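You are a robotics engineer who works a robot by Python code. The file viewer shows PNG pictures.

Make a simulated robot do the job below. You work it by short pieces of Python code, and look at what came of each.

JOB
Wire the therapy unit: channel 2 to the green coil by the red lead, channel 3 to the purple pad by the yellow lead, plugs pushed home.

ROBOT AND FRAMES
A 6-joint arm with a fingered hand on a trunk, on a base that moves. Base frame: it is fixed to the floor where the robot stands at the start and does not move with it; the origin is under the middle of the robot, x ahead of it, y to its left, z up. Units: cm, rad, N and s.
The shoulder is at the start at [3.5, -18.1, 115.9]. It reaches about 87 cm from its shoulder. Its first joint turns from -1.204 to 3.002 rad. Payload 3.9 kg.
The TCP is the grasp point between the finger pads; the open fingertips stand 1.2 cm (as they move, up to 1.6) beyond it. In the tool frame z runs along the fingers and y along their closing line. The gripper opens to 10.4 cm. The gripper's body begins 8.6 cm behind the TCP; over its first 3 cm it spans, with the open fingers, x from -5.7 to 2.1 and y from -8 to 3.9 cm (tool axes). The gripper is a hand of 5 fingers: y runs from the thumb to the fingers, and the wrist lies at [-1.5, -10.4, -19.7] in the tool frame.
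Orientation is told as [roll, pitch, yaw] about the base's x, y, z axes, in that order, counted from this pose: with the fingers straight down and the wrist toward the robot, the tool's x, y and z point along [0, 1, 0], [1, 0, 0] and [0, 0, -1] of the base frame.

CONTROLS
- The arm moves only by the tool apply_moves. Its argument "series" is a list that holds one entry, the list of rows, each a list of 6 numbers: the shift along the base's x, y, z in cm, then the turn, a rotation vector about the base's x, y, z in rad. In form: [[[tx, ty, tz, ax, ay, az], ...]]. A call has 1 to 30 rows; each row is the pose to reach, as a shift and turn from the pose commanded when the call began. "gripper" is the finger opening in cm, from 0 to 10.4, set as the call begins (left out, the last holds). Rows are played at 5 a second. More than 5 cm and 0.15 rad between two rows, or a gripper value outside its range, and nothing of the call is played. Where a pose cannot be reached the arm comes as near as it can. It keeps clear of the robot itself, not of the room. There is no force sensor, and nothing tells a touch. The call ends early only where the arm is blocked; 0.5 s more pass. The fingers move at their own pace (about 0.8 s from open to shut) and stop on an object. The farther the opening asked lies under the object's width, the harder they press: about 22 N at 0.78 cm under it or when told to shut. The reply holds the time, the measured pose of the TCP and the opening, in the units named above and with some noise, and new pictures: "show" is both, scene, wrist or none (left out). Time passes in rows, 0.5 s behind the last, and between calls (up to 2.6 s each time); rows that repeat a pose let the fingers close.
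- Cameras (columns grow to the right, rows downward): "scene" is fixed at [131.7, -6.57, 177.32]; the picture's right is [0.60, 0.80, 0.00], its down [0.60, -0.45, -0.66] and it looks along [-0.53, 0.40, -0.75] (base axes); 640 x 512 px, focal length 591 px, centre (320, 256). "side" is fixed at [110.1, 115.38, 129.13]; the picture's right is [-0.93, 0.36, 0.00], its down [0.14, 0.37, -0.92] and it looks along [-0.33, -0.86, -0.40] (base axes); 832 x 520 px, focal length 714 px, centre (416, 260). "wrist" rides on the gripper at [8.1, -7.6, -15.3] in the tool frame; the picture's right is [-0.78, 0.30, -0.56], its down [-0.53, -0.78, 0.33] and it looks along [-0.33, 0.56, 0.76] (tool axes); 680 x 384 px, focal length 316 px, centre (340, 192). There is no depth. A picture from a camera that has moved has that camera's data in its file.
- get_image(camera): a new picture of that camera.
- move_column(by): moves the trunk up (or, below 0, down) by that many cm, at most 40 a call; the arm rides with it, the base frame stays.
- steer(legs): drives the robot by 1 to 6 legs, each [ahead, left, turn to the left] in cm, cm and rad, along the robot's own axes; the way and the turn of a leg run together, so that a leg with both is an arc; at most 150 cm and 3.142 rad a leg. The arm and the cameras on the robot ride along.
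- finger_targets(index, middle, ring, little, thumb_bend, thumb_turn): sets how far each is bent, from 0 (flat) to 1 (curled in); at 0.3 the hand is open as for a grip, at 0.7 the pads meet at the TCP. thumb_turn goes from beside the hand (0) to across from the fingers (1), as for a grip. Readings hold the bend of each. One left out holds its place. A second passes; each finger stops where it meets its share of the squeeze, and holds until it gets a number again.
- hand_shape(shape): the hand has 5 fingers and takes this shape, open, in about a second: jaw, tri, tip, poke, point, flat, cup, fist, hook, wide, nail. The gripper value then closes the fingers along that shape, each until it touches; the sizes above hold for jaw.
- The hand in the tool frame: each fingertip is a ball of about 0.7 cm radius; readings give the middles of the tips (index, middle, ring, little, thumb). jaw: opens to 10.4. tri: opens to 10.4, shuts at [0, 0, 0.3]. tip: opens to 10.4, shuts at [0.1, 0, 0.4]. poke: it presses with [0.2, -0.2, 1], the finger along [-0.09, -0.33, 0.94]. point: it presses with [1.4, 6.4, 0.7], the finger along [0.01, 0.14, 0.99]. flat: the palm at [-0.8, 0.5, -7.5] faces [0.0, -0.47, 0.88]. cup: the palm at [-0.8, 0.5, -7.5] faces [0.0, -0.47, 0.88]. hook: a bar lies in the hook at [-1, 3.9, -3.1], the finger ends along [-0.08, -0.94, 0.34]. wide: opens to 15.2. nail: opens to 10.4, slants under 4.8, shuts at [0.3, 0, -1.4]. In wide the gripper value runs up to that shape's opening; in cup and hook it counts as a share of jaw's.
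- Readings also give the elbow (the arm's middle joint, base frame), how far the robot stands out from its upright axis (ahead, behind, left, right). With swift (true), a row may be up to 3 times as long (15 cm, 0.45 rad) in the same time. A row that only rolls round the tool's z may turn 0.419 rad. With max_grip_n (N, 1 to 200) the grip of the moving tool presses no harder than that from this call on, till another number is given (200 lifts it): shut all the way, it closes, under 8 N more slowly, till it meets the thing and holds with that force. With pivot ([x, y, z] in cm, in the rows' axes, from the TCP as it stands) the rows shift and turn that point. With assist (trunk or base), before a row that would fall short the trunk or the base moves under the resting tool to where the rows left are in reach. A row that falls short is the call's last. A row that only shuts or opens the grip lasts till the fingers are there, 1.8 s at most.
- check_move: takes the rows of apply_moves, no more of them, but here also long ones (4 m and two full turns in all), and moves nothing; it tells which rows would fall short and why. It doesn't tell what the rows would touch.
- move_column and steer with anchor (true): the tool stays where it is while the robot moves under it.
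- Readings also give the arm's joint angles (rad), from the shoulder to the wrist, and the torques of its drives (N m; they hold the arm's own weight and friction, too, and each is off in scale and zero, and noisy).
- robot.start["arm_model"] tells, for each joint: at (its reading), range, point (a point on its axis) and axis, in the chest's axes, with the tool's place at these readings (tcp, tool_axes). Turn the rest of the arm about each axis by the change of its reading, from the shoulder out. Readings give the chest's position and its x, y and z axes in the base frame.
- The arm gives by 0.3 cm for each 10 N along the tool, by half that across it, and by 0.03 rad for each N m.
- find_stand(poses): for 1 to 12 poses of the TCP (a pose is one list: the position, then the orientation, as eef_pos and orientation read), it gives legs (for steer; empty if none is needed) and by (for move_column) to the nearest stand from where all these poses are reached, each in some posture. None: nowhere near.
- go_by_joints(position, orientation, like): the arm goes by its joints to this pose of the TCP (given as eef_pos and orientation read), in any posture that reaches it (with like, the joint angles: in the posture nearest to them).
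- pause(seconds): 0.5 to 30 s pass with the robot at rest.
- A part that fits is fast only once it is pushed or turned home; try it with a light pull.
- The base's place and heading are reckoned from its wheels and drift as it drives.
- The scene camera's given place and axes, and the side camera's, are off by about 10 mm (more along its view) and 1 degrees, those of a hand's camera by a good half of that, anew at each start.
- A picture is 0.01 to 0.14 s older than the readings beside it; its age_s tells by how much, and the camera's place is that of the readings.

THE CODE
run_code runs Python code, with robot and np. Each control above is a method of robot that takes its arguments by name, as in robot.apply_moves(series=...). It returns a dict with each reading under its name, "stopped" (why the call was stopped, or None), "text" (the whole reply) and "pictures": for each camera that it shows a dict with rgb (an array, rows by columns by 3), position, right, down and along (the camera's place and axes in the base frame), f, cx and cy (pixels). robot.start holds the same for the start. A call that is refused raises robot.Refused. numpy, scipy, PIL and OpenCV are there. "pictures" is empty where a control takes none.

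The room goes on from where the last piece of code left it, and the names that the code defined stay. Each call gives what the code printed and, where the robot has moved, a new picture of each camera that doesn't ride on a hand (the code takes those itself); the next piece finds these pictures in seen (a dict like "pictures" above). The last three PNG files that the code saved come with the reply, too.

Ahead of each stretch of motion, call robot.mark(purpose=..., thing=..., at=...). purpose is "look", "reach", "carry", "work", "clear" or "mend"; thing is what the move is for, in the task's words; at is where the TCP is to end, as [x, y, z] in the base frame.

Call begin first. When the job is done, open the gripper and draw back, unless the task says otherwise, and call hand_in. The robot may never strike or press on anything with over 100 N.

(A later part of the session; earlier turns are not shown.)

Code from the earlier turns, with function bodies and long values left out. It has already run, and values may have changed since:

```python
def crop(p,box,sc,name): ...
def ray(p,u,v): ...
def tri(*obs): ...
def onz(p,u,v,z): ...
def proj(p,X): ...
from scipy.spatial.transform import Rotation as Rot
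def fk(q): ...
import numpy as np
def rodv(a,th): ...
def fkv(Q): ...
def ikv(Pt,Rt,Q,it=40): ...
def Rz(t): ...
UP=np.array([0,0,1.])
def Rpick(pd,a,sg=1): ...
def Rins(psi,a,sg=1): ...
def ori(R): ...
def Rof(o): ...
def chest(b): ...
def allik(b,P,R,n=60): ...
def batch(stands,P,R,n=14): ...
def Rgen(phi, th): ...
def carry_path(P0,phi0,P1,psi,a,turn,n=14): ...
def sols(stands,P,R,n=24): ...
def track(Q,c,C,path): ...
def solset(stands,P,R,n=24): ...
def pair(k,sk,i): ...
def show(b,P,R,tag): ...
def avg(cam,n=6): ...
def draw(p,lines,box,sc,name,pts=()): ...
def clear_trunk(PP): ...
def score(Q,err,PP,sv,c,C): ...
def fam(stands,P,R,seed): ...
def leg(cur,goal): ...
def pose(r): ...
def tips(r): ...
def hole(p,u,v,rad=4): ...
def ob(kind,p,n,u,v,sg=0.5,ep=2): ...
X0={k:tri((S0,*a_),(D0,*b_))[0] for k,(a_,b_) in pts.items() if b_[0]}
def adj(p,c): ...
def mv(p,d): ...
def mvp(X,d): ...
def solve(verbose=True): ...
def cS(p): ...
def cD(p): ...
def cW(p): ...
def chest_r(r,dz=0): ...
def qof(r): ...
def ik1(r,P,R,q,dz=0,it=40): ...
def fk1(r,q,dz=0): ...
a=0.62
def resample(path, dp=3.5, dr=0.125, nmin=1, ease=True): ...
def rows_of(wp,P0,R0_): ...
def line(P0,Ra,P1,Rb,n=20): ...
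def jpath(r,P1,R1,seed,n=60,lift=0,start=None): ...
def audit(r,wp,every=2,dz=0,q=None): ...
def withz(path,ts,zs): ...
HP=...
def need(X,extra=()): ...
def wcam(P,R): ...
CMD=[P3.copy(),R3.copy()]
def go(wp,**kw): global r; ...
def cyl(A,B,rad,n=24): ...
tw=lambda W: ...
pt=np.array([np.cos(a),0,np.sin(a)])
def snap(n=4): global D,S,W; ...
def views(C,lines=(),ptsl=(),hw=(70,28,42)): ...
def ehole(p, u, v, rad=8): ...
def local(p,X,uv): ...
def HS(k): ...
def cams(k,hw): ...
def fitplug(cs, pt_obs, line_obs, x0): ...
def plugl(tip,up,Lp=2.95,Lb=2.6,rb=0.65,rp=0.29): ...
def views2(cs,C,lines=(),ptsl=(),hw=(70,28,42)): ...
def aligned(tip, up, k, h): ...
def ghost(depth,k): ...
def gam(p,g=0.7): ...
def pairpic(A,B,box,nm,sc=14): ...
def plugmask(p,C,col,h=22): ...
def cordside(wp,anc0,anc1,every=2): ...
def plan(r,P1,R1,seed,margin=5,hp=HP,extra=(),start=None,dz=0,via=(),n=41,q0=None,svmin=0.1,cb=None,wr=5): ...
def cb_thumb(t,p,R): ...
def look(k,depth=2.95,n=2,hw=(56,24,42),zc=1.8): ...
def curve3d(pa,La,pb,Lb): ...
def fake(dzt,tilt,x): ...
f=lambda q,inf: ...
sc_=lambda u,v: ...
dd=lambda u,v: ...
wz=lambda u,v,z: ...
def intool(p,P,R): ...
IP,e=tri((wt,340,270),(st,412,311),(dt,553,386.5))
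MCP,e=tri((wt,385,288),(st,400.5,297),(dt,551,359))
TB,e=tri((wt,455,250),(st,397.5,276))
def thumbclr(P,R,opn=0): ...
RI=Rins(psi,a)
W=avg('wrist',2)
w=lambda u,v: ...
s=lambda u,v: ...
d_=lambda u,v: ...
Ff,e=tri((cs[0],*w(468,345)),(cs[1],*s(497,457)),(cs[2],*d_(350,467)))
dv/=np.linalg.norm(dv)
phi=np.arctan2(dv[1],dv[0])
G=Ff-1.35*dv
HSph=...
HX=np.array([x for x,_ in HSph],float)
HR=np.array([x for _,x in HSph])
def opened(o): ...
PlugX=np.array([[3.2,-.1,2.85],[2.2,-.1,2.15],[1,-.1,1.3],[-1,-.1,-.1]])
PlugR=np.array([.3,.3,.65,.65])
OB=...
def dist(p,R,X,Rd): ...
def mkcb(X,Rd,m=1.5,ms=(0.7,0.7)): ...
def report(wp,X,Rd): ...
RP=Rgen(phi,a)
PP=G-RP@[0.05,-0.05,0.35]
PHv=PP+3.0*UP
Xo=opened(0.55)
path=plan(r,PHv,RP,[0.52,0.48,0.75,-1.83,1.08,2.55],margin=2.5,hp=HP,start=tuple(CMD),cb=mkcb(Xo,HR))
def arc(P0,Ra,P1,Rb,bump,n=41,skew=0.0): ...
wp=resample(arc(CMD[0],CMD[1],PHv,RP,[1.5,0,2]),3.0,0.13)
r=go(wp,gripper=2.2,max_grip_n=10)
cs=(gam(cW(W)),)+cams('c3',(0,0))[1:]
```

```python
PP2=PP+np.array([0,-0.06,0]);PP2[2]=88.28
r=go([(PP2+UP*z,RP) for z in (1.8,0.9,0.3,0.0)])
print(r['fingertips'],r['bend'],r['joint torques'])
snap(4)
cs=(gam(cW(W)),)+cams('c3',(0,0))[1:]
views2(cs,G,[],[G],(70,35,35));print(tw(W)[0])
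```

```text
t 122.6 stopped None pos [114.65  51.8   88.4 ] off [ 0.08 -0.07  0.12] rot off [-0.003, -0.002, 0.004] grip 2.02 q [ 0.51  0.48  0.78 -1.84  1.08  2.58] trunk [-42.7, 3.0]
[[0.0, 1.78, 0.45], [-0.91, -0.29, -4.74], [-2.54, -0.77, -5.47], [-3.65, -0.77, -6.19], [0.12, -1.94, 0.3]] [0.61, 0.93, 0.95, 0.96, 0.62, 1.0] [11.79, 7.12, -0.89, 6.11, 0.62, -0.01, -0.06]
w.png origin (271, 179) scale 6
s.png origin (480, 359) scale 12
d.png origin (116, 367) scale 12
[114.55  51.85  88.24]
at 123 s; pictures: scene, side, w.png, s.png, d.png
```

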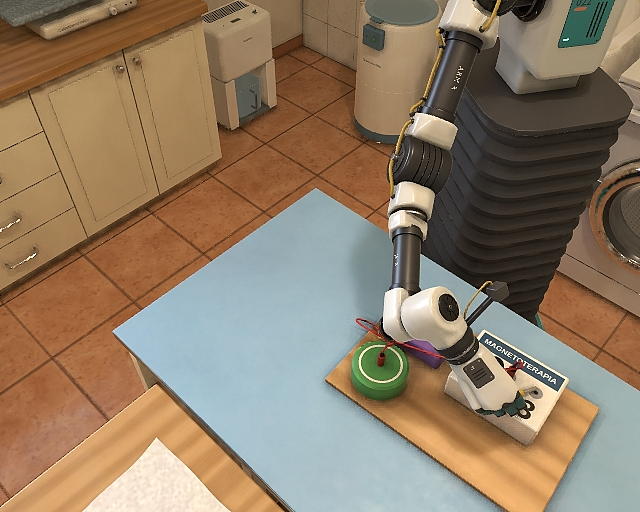

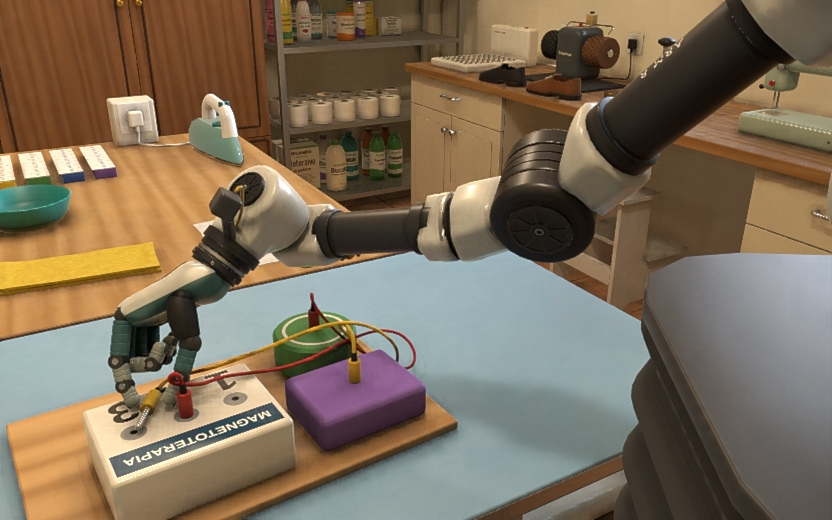

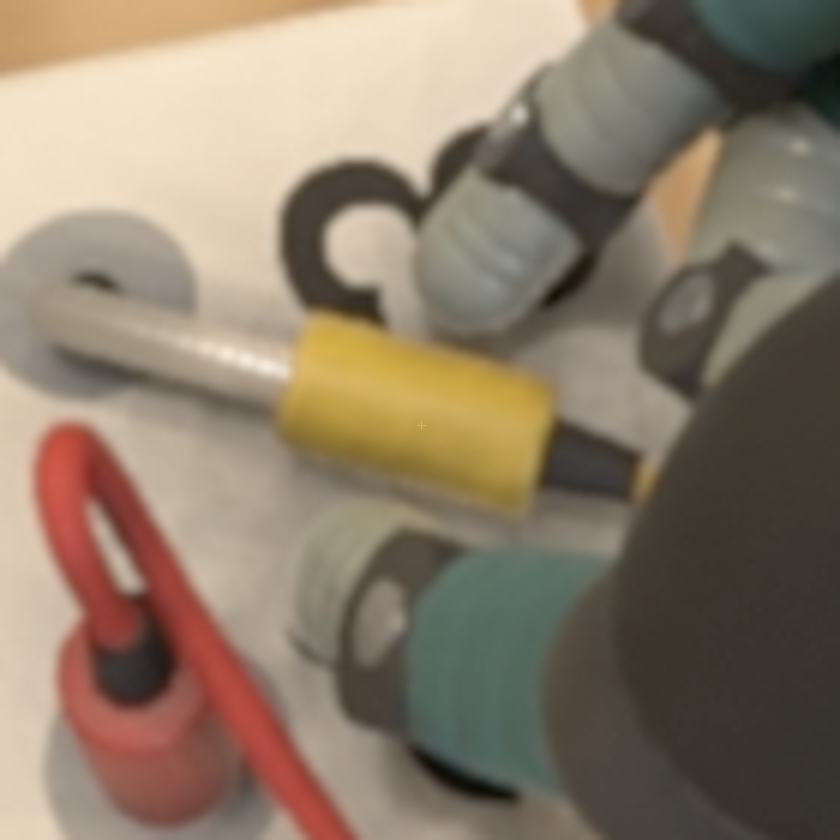

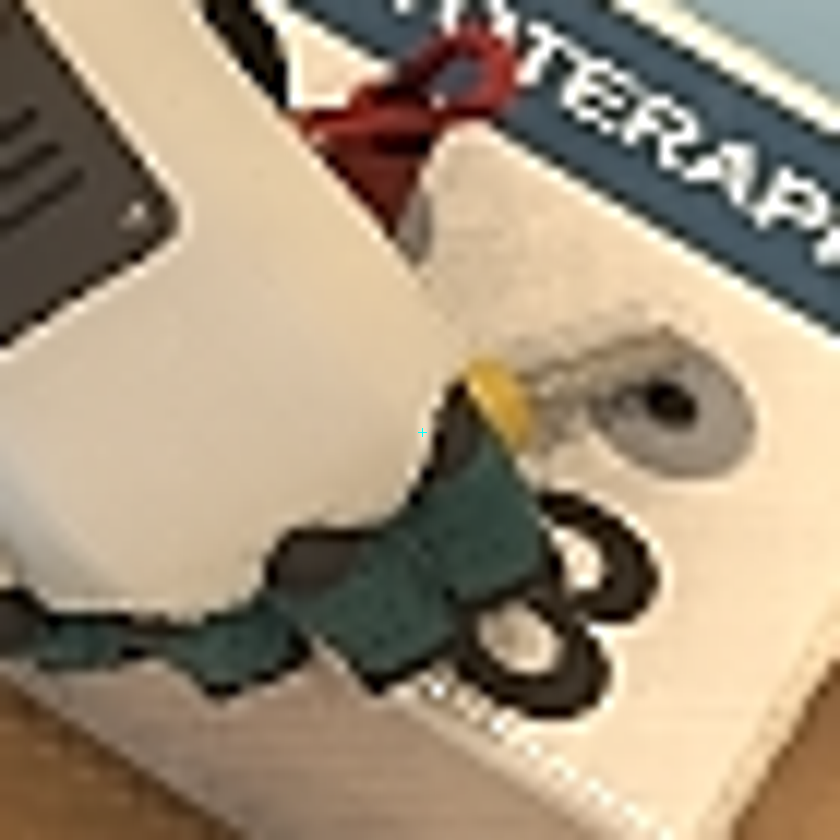

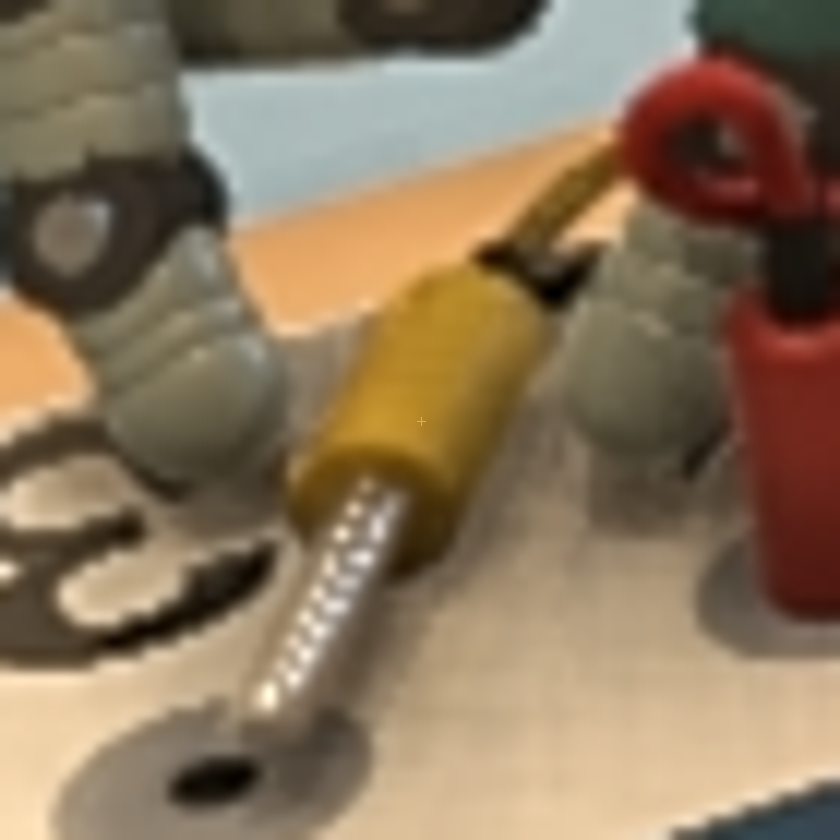

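```python
PP3=PP2-0.12*UP
r=go([(PP3,RP)],gripper=0,max_grip_n=10)
print(r['fingertips'],r['bend'],r['joint torques'])
snap(4)
cs=(gam(cW(W)),)+cams('c3',(0,0))[1:]
views2(cs,G,[],[G],(70,35,35));print(tw(W)[0])
```

```text
t 123.3 stopped None pos [114.67  51.82  88.45] off [ 0.1  -0.05  0.29] rot off [-0.002, -0.0, 0.005] grip 0.22 q [ 0.52  0.48  0.77 -1.84  1.08  2.57] trunk [-42.7, 3.0]
[[0.17, 1.12, 0.5], [-0.91, -0.29, -4.74], [-2.54, -0.77, -5.47], [-3.65, -0.77, -6.19], [0.16, -1.35, 0.34]] [0.64, 0.93, 0.95, 0.96, 0.67, 1.0] [11.36, 7.2, -0.94, 4.92, 0.08, 0.09, -0.18]
w.png origin (269, 183) scale 6
s.png origin (480, 359) scale 12
d.png origin (116, 367) scale 12
[114.73  51.76  88.43]
at 123 s; pictures: scene, side, w.png, s.png, d.png
```

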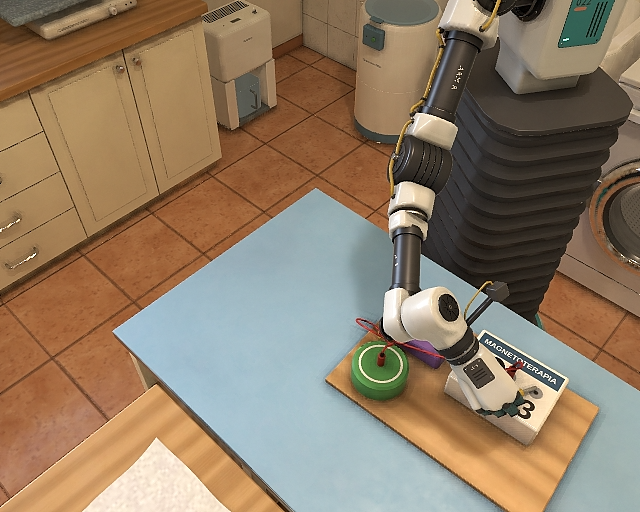

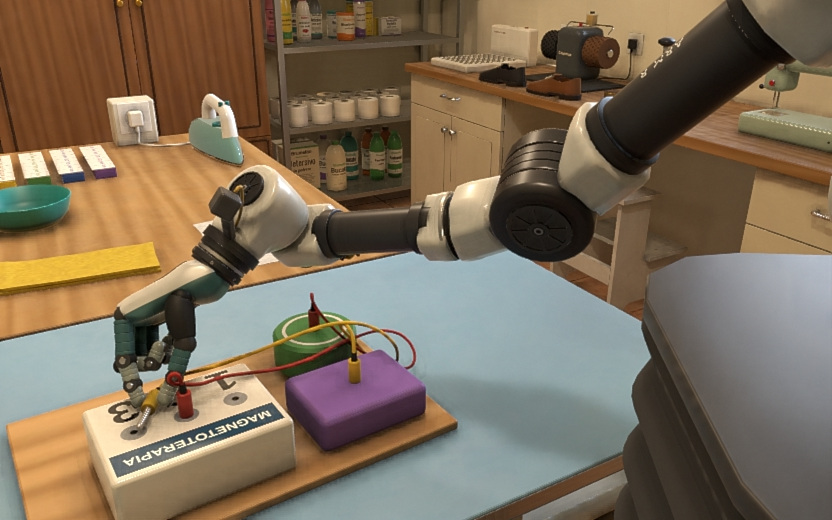

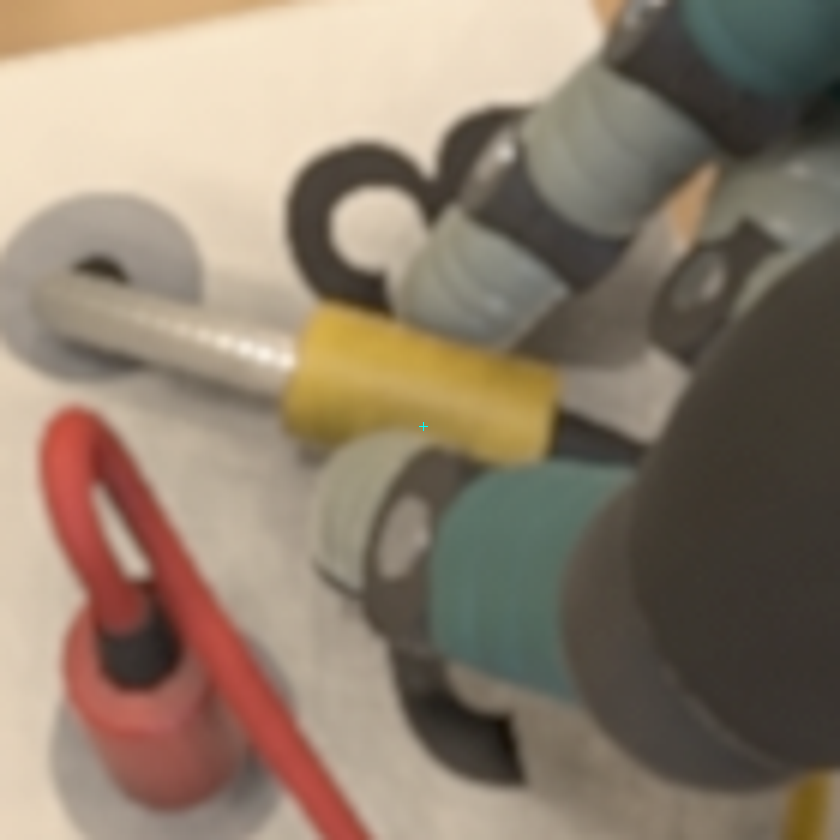

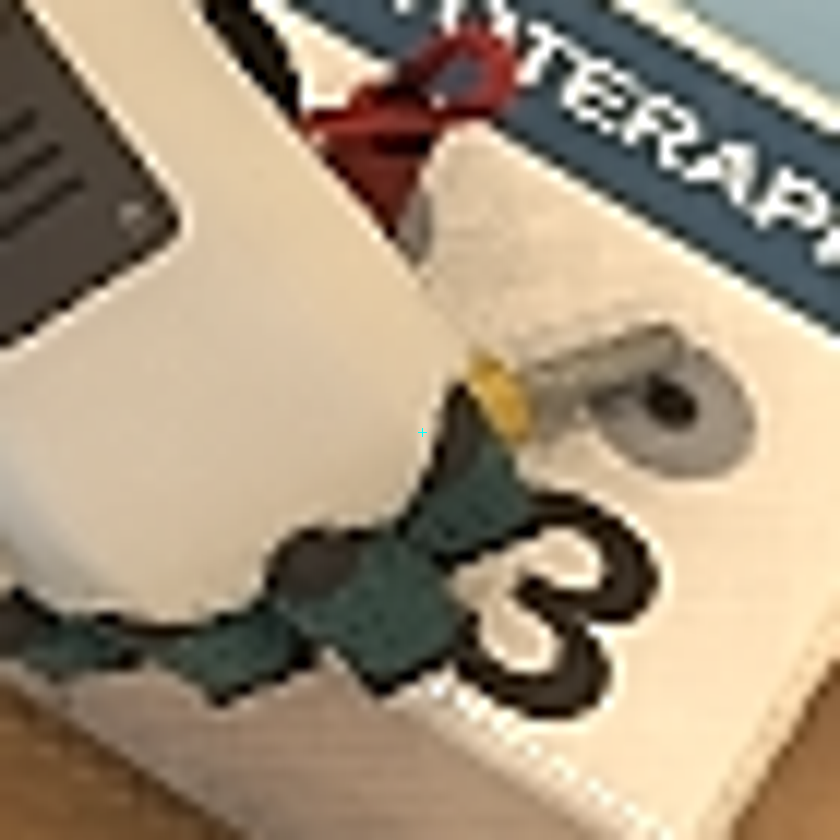

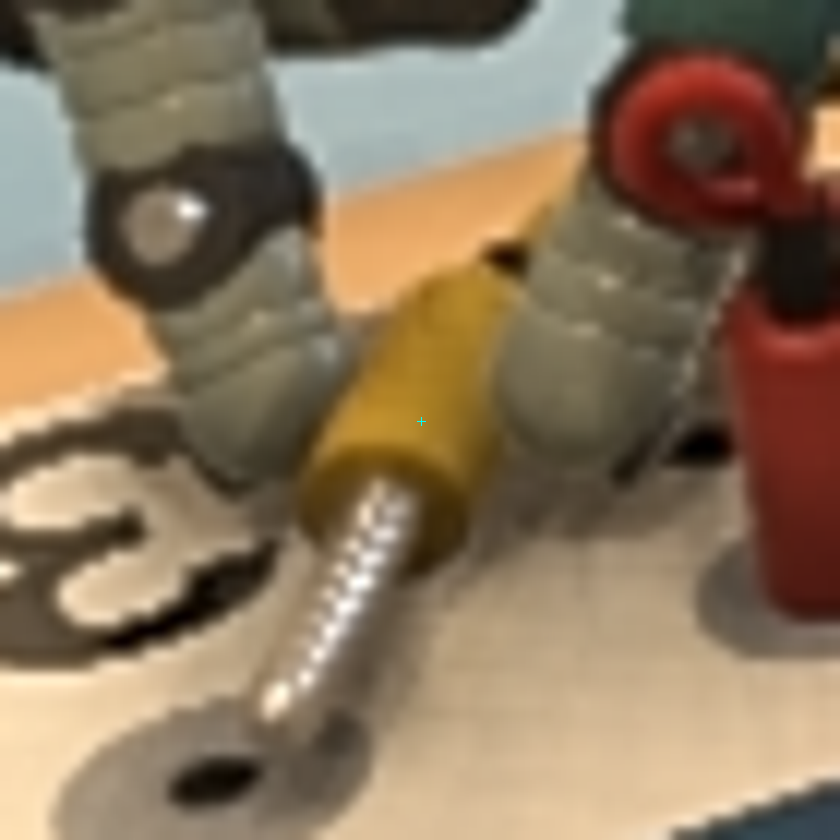

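```python
TIPn=np.array([3.36,-0.12,3.1])
PH=X0['c3']+1.0*UP-RI@TIPn+np.array([0.12,0.12,-0.05])
P1=PP3+1.6*UP
Xc=np.vstack([HX,PlugX]);Rc=np.concatenate([HR,PlugR])
path=line(PP3,RP,P1,RP,5)[:-1]+arc(P1,RP,PH,RI,[1.2,0,2.4])
wp=[(PP3+0.7*UP,RP)]+resample(path[3:],3.0,0.135)
report(wp,Xc,Rc)
print(np.array([P+R@TIPn for P,R in wp]).round(1).tolist())
audit(r,wp,4)
print(len(wp),robot.check_move(series=[rows_of(wp,*CMD)])['text'][:300])
```

```text
to c2 [1.2 1.1 1.  1.1 1.4 1.7 2.  2.2 2.4 2.4 2.4 2.2 1.9 1.7 1.5 1.4]
over top [0.5 1.6 2.1 2.4 2.6 2.8 2.9 2.9 2.8 2.6 2.3 2.  1.7 1.3 1.  0.9]
[[115.9, 56.2, 88.3], [115.9, 56.3, 89.3], [116.1, 56.5, 89.5], [116.3, 56.8, 89.7], [116.4, 56.9, 89.9], [116.6, 57.0, 90.1], [116.7, 57.1, 90.1], [116.8, 57.0, 90.1], [116.8, 57.0, 90.0], [116.8, 56.8, 89.8], [116.8, 56.7, 89.5], [116.7, 56.5, 89.2], [116.6, 56.3, 88.9], [116.5, 56.1, 88.5], [116.5, 55.9, 88.3], [116.5, 55.9, 88.2]]
0 [114.57  51.87  88.86] q [ 0.52  0.48  0.77 -1.84  1.09  2.58] dq 0.01 err 0.00 sv 0.25 trunk 8.2 elbz 108 camz 106
4 [115.75  52.92  92.03] q [ 0.45  0.48  1.11 -2.07  1.06  2.55] dq 0.09 err 0.00 sv 0.33 trunk 7.8 elbz 107 camz 108
8 [116.66  54.29  93.71] q [ 0.35  0.44  1.41 -2.34  1.    2.36] dq 0.07 err 0.00 sv 0.35 trunk 6.5 elbz 105 camz 105
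12 [116.57  55.66  93.41] q [ 0.21  0.37  1.6  -2.55  0.83  2.01] dq 0.10 err 0.00 sv 0.32 trunk 4.8 elbz 103 camz 99
15 [116.25  56.42  92.7 ] q [ 0.12  0.33  1.63 -2.59  0.67  1.73] dq 0.06 err 0.00 sv 0.27 trunk 3.8 elbz 102 camz 95
16 every row is in reach
fingertips at the last pose, as now bent (base frame): [[117.3, 56.7, 92.3], [114.2, 59.1, 96.2], [114.0, 58.6, 97.9], [114.0, 58.5, 99.2], [115.2, 55.4, 92.4]]
at 123 s; pictures: scene, side
```

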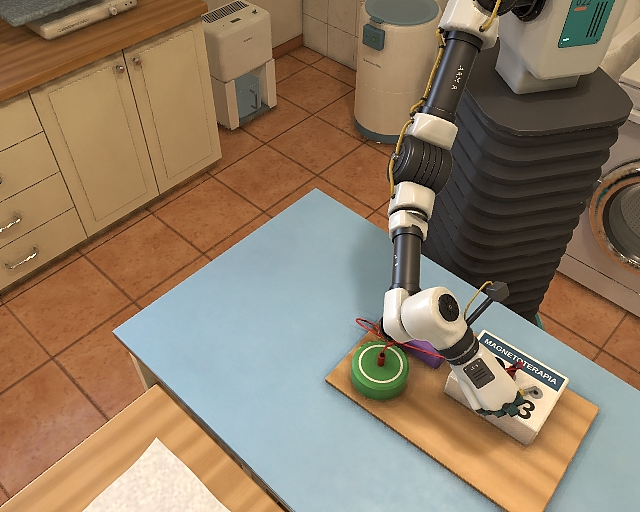

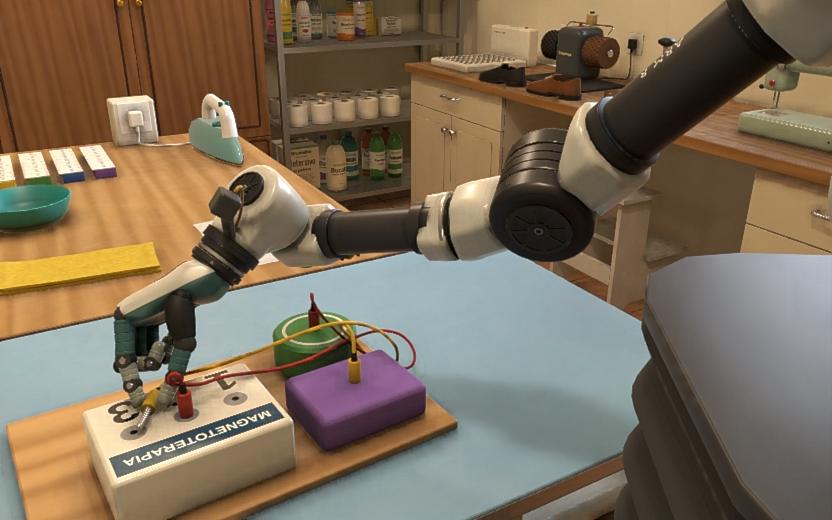

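```python
robot.mark(purpose='carry',thing='yellow lead plug to channel 3',at=list(map(float,PH)))
r=go(wp)
print(r['fingertips'],r['bend'])
k='c3'
snap(4)
hwv=proj(gam(cW(W)),X0[k]);print(hwv)
cs=cams(k,hwv)
views2(cs,X0[k]+[0,0,3.2],[],[X0[k]],(70,35,52))
```

```text
t 127.1 stopped None pos [116.03  56.53  92.71] off [-0.22  0.11  0.01] rot off [-0.006, -0.0, -0.003] grip 0.46 q [ 0.1   0.33  1.66 -2.61  0.67  1.75] trunk [-42.7, 3.0]
[[0.06, 1.03, 0.4], [-0.78, -0.32, -5.54], [-2.56, -0.63, -6.35], [-3.6, -0.6, -6.91], [0.19, -1.39, 0.41]] [0.66, 0.99, 1.0, 1.0, 0.67, 1.0]
[262.99 231.14]
w.png origin (240, 174) scale 6
s.png origin (506, 348) scale 12
d.png origin (76, 351) scale 8
at 127 s; pictures: scene, side, w.png, s.png, d.png
```

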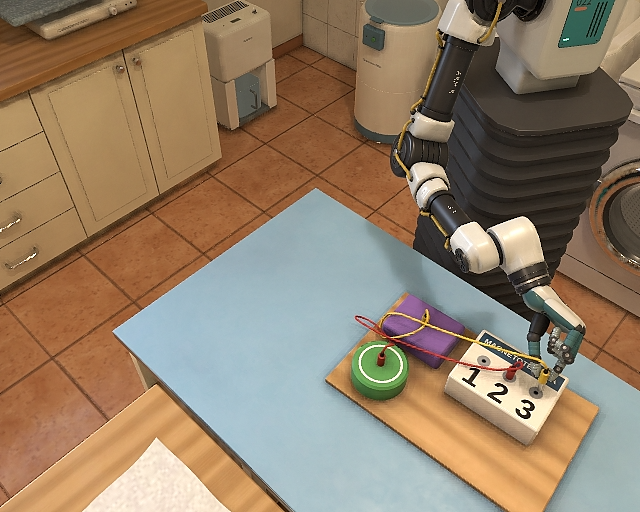

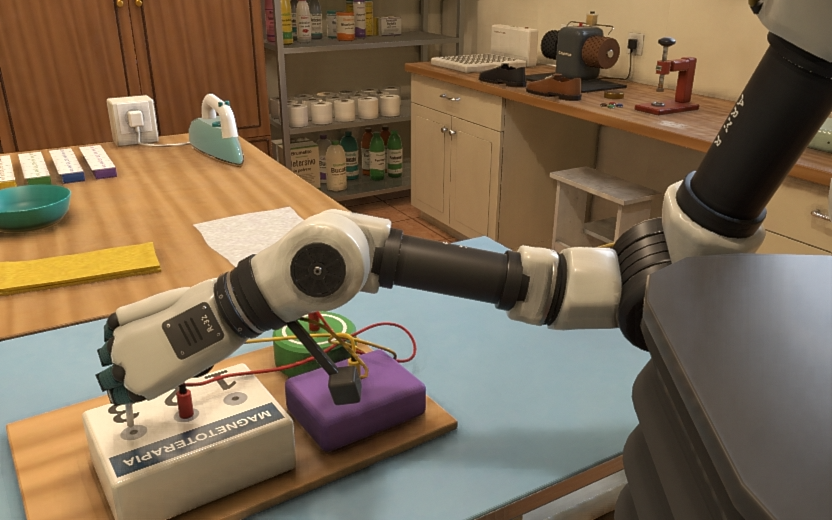

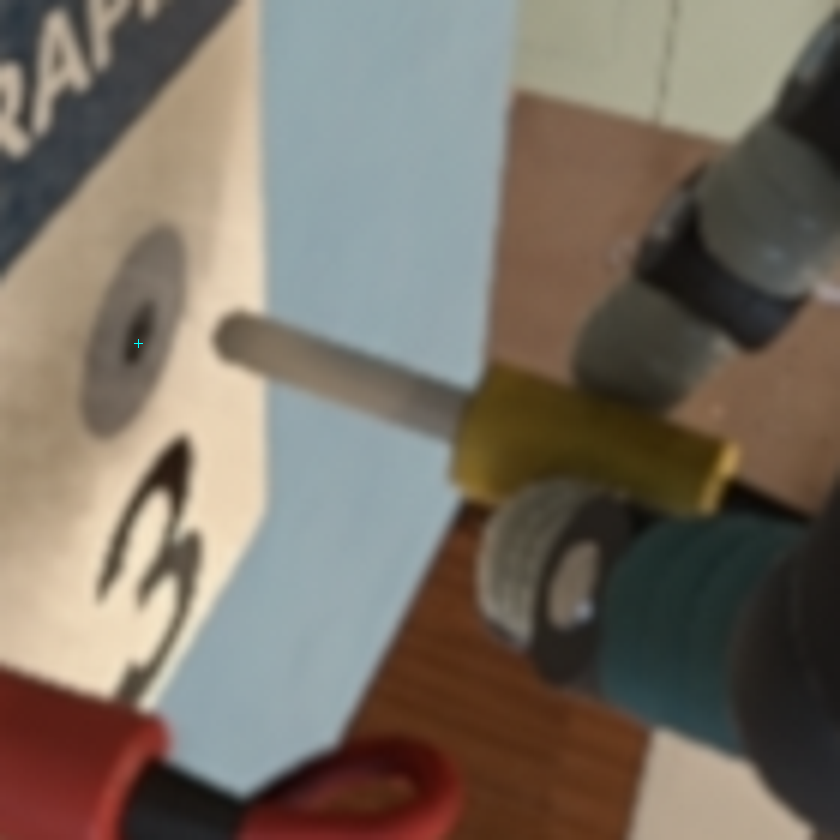

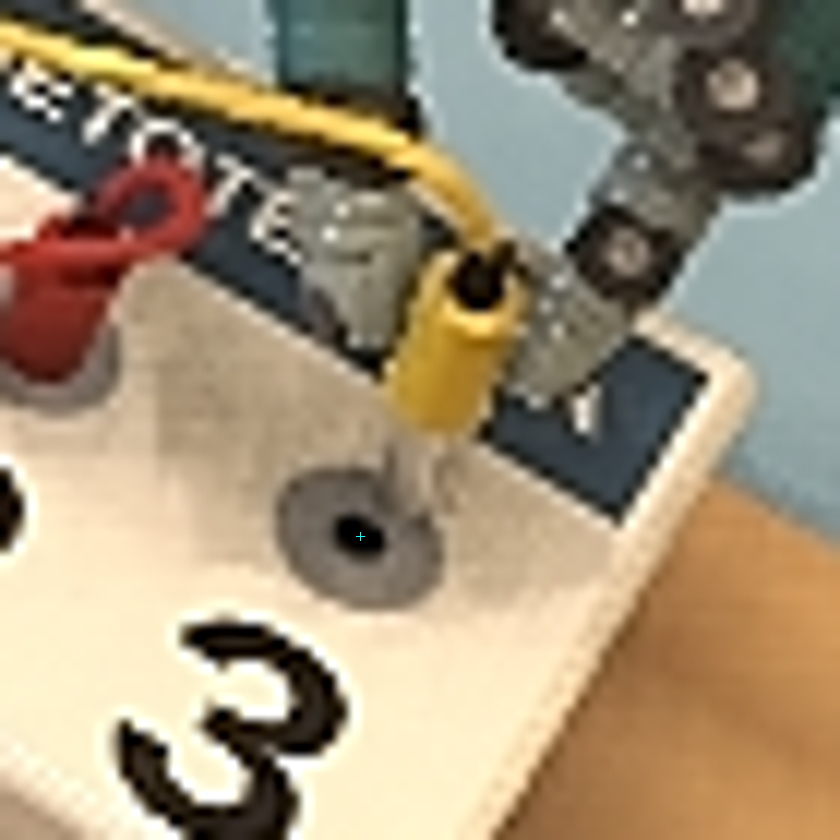

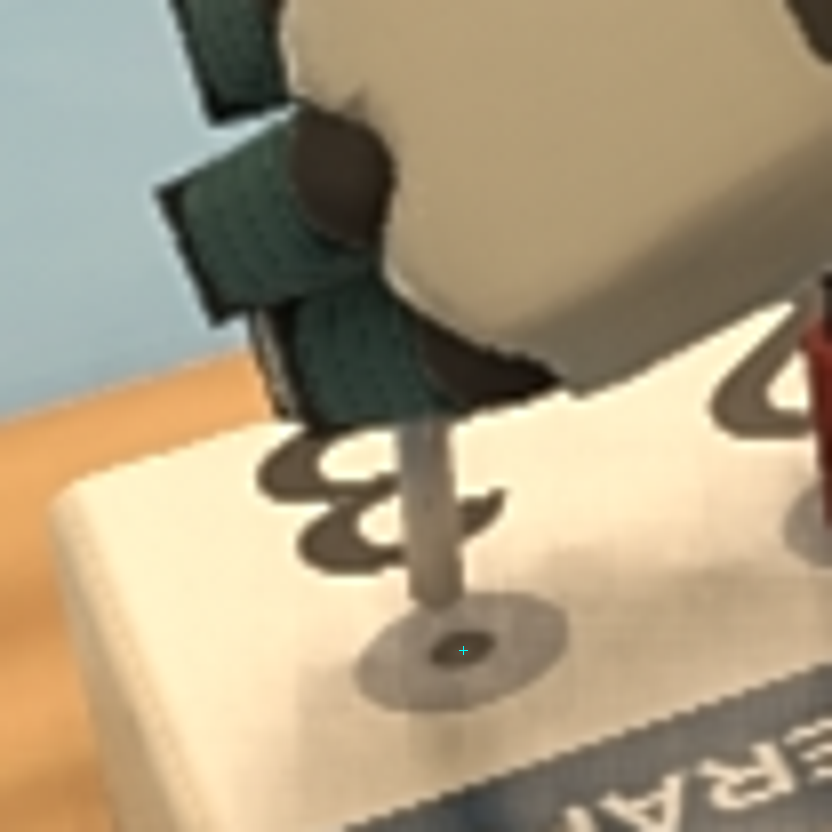

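```python
w=lambda u,v:(240+u/6,174+v/6);s=lambda u,v:(506+u/12,348+v/12);d_=lambda u,v:(76+u/8,351+v/8)
cs=cams(k,w(139,333))
tip,up=fitplug(cs,[(0,0.3,*w(241,340),.3),(0,2.95,*w(476,424),.4),(1,0.3,*s(403,499),1.0),(1,2.95,*s(436,395),.4),(1,5.55,*s(474,297),.3),(2,0.3,*d_(437,586),.25)],[(0,*w(340,375),.3),(0,*w(440,411),.3),(0,*w(720,506),.8),(2,*d_(424,440),.3)],X0[k]+[0,0,1])
print(tip-X0[k],up)
views2(cs,X0[k]+[0,0,3.2],plugl(tip,up),[X0[k]],(70,35,52))
Pm,Rm=tw(W);tt_=Rm.T@(tip-Pm);print('tip in tool',tt_,'dir',Rm.T@-up,pt);cc=tt_+Rm.T@up*4.3;print('centre n',cc@[-np.sin(a),0,np.cos(a)])
```

```text
res [-0.05 -0.28  0.3  -0.47  0.56 -0.06 -0.02  0.02 -0.02  0.53 -0.04  0.51 -0.07  0.26 -0.7   0.17]
[0.15 0.19 0.78] [-0.07 -0.02  1.  ]
w.png origin (240, 173) scale 6
s.png origin (506, 348) scale 12
d.png origin (76, 351) scale 8
tip in tool [3.47 0.06 3.19] dir [0.8  0.07 0.59] [0.81 0.   0.58]
centre n 0.5110348181516018
at 127 s; pictures: w.png, s.png, d.png
```

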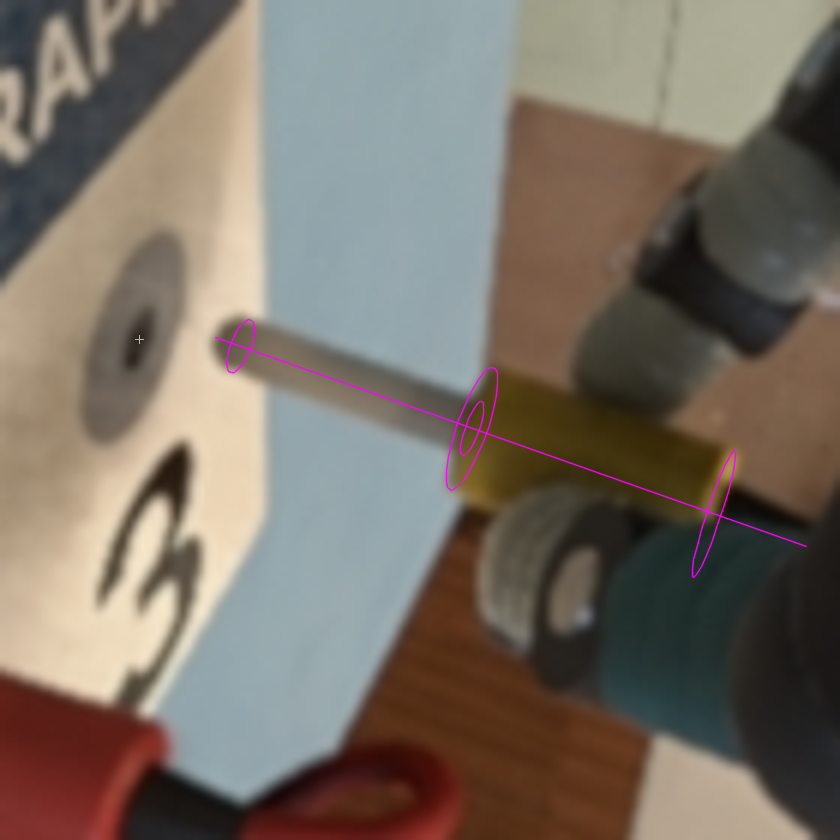

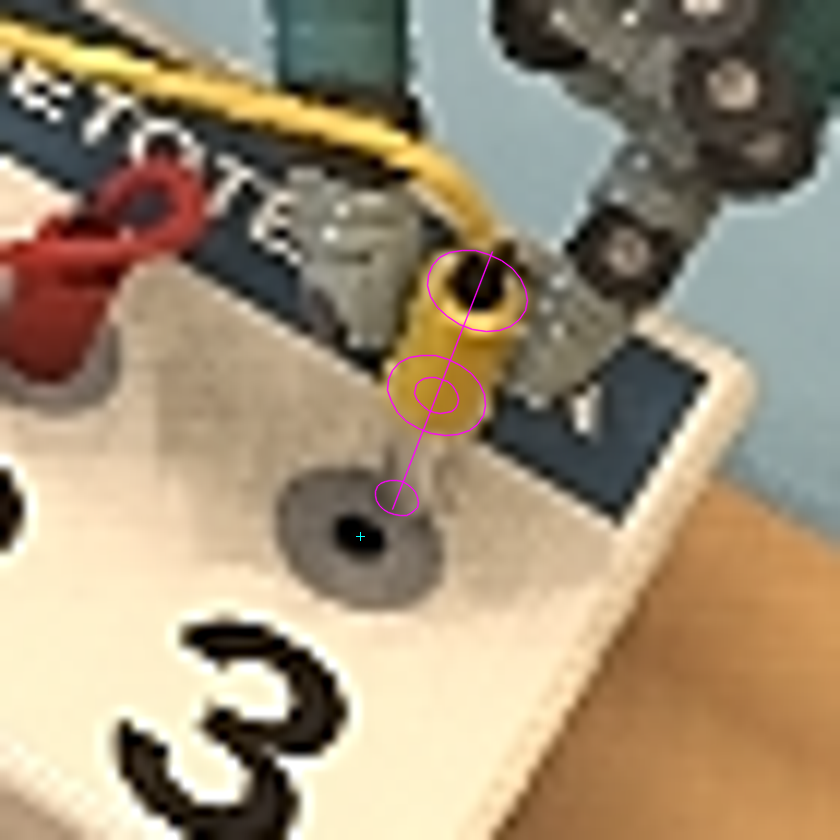

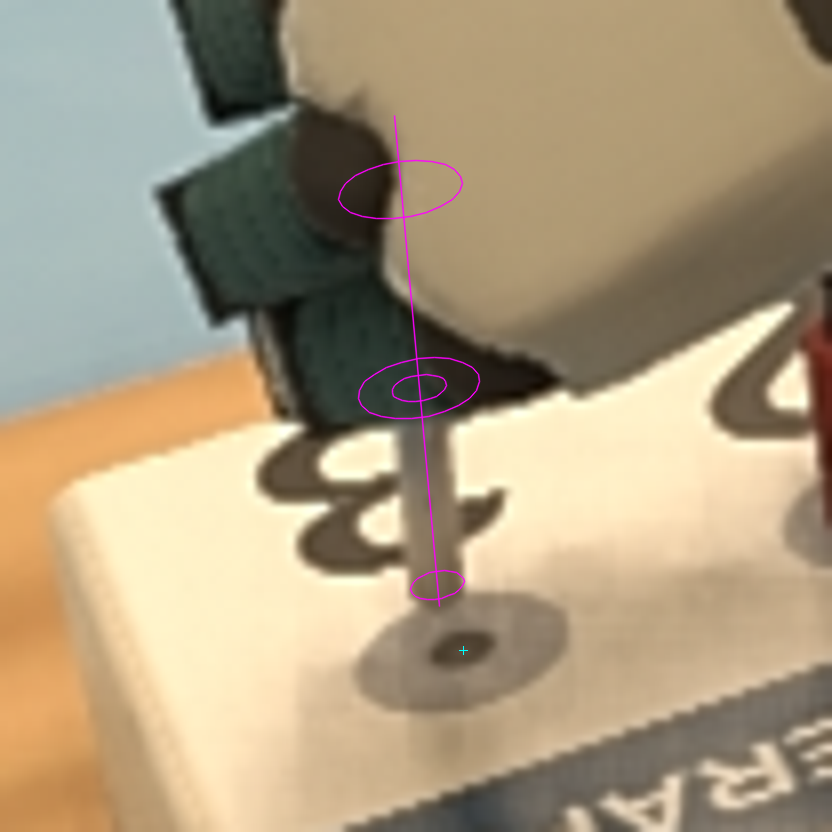

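```python
Pa,Ra=aligned(tip,up,k,0.25)
print(Pa-CMD[0])
test=line(CMD[0],CMD[1],Pa,Ra,3)[1:]+[(Pa-UP*z,Ra) for z in(1,2,3,4.2)]
audit(r,test,1);ck=robot.check_move(series=[rows_of(test,*CMD)])['text'];print(ck[:300]);report(test,HX,HR)
if 'every row is in reach' in ck:
    r=go(line(CMD[0],CMD[1],Pa,Ra,3)[1:])
    print(r['fingertips'])
    snap(4)
    hwv=proj(gam(cW(W)),X0[k]);print(hwv)
    cs=cams(k,hwv)
    views2(cs,X0[k]+[0,0,2.6],[],[X0[k]],(70,28,35))
```

```text
[ 0.18 -0.09 -0.53]
0 [116.34  56.37  92.44] q [ 0.13  0.32  1.63 -2.62  0.71  1.74] dq 0.04 err 0.00 sv 0.29 trunk 3.6 elbz 102 camz 95
1 [116.43  56.33  92.17] q [ 0.15  0.31  1.63 -2.66  0.76  1.74] dq 0.04 err 0.00 sv 0.31 trunk 3.4 elbz 102 camz 95
2 [116.43  56.33  91.17] q [ 0.14  0.3   1.6  -2.65  0.73  1.72] dq 0.03 err 0.00 sv 0.30 trunk 3.2 elbz 102 camz 94
3 [116.43  56.33  90.17] q [ 0.14  0.3   1.57 -2.64  0.69  1.69] dq 0.03 err 0.00 sv 0.29 trunk 3.0 elbz 101 camz 93
4 [116.43  56.33  89.17] q [ 0.13  0.29  1.54 -2.63  0.66  1.67] dq 0.03 err 0.00 sv 0.27 trunk 2.8 elbz 101 camz 92
5 [116.43  56.33  87.97] q [ 0.13  0.28  1.5  -2.61  0.63  1.64] dq 0.04 err 0.00 sv 0.26 trunk 2.6 elbz 101 camz 91
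every row is in reach
fingertips at the last pose, as now bent (base frame): [[117.4, 56.6, 87.5], [114.2, 59.7, 92.0], [114.3, 59.2, 93.8], [114.5, 59.1, 95.0], [115.3, 55.4, 87.7]]
to c2 [1.4 1.3 1.1 0.9 0.9 1.2]
over top [ 4.2  3.8  2.8  1.8  0.8 -0.4]
t 128.5 stopped None pos [116.29  56.36  92.23] off [-0.14  0.03  0.06] rot off [0.002, -0.003, -0.003] grip 0.49 q [ 0.14  0.31  1.64 -2.67  0.76  1.75] trunk [-42.7, 3.0]
[[0.06, 1.03, 0.4], [-0.78, -0.32, -5.54], [-2.56, -0.63, -6.35], [-3.6, -0.6, -6.91], [0.08, -1.39, 0.4]]
[269.94 230.47]
w.png origin (237, 173) scale 6
s.png origin (512, 356) scale 15
d.png origin (94, 374) scale 12
at 129 s; pictures: scene, side, w.png, s.png, d.png
```

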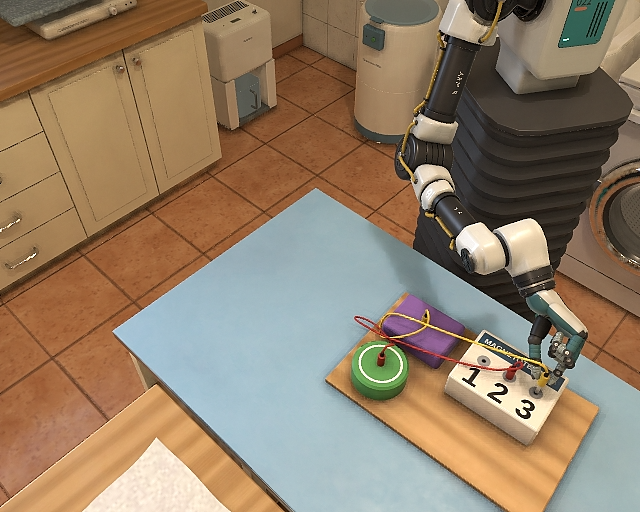

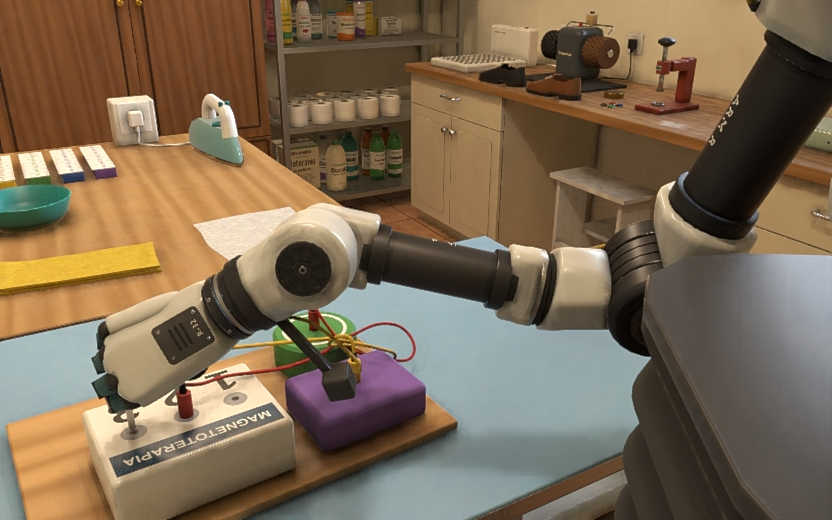

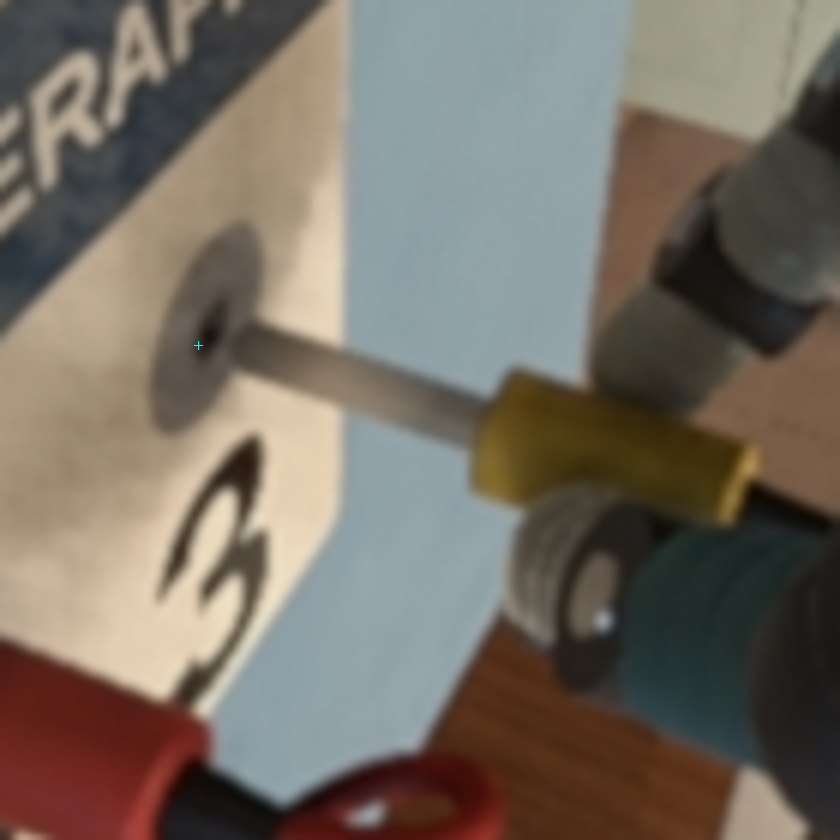

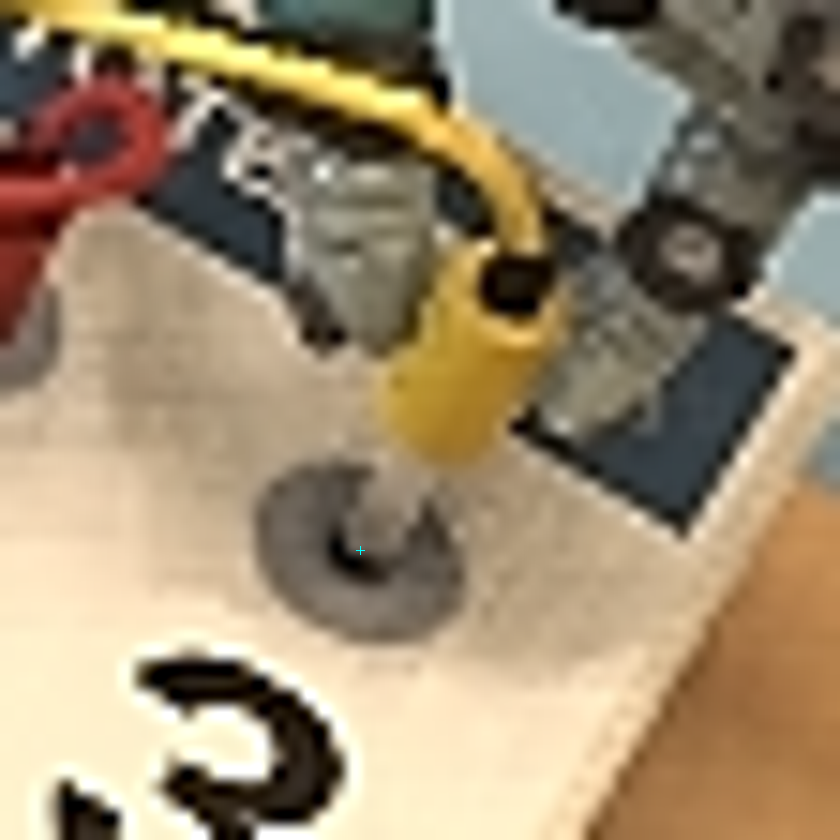

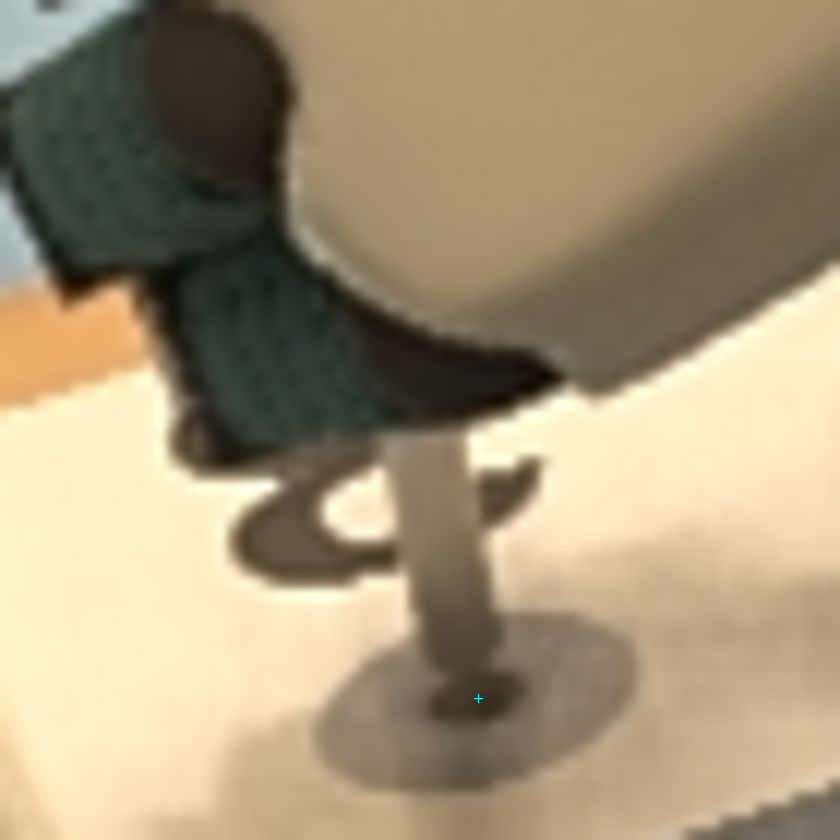

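```python
w=lambda u,v:(237+u/6,173+v/6);s=lambda u,v:(512+u/15,356+v/15);d_=lambda u,v:(94+u/12,374+v/12)
cs=cams(k,w(209,329))
tip,up=fitplug(cs,[(0,0.3,*w(260,347),.3),(0,2.95,*w(495,430),.4),(1,0.3,*s(378,526),.6),(1,2.95,*s(440,415),.4),(1,5.55,*s(506,297),.3),(2,0.3,*d_(459,638),.25)],[(0,*w(350,379),.3),(0,*w(460,418),.3),(0,*w(738,511),.8),(2,*d_(429,460),.3)],X0[k]+[0,0,0.3])
print(tip-X0[k],up)
if np.linalg.norm((tip-X0[k])[:2])<0.16:
    Pe=CMD[0]-(tip-X0[k]);Re=CMD[1].copy()
    robot.mark(purpose='work',thing='yellow lead plug into channel 3',at=list(map(float,Pe-[0,0,1.8])))
    r=go([(Pe+[0,0,z],Re) for z in (0.12,-0.2,-0.6,-1.1,-1.5,-1.8)])
    print(r['fingertips'])
    look(k,1.8,hw=(60,28,42))
```

```text
res [-0.2  -0.14  0.19 -0.32  0.09 -0.38  0.15  0.13  0.24  0.34 -0.36  0.33  0.08  0.37 -0.68  0.59]
[ 0.05 -0.04  0.27] [ 0. -0.  1.]
t 130.3 stopped None pos [116.3   56.5   90.36] off [-0.07  0.13  0.26] rot off [0.001, -0.005, -0.002] grip 0.5 q [ 0.13  0.29  1.59 -2.66  0.7   1.71] trunk [-42.7, 3.0]
[[0.19, 0.93, 0.5], [-0.85, -0.14, -5.7], [-2.48, -0.51, -6.4], [-3.56, -0.51, -6.99], [0.0, -1.54, 0.29]]
w.png origin (262, 189) scale 7
s.png origin (510, 359) scale 15
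d.png origin (88, 374) scale 10
at 130 s; pictures: scene, side, w.png, s.png, d.png
```

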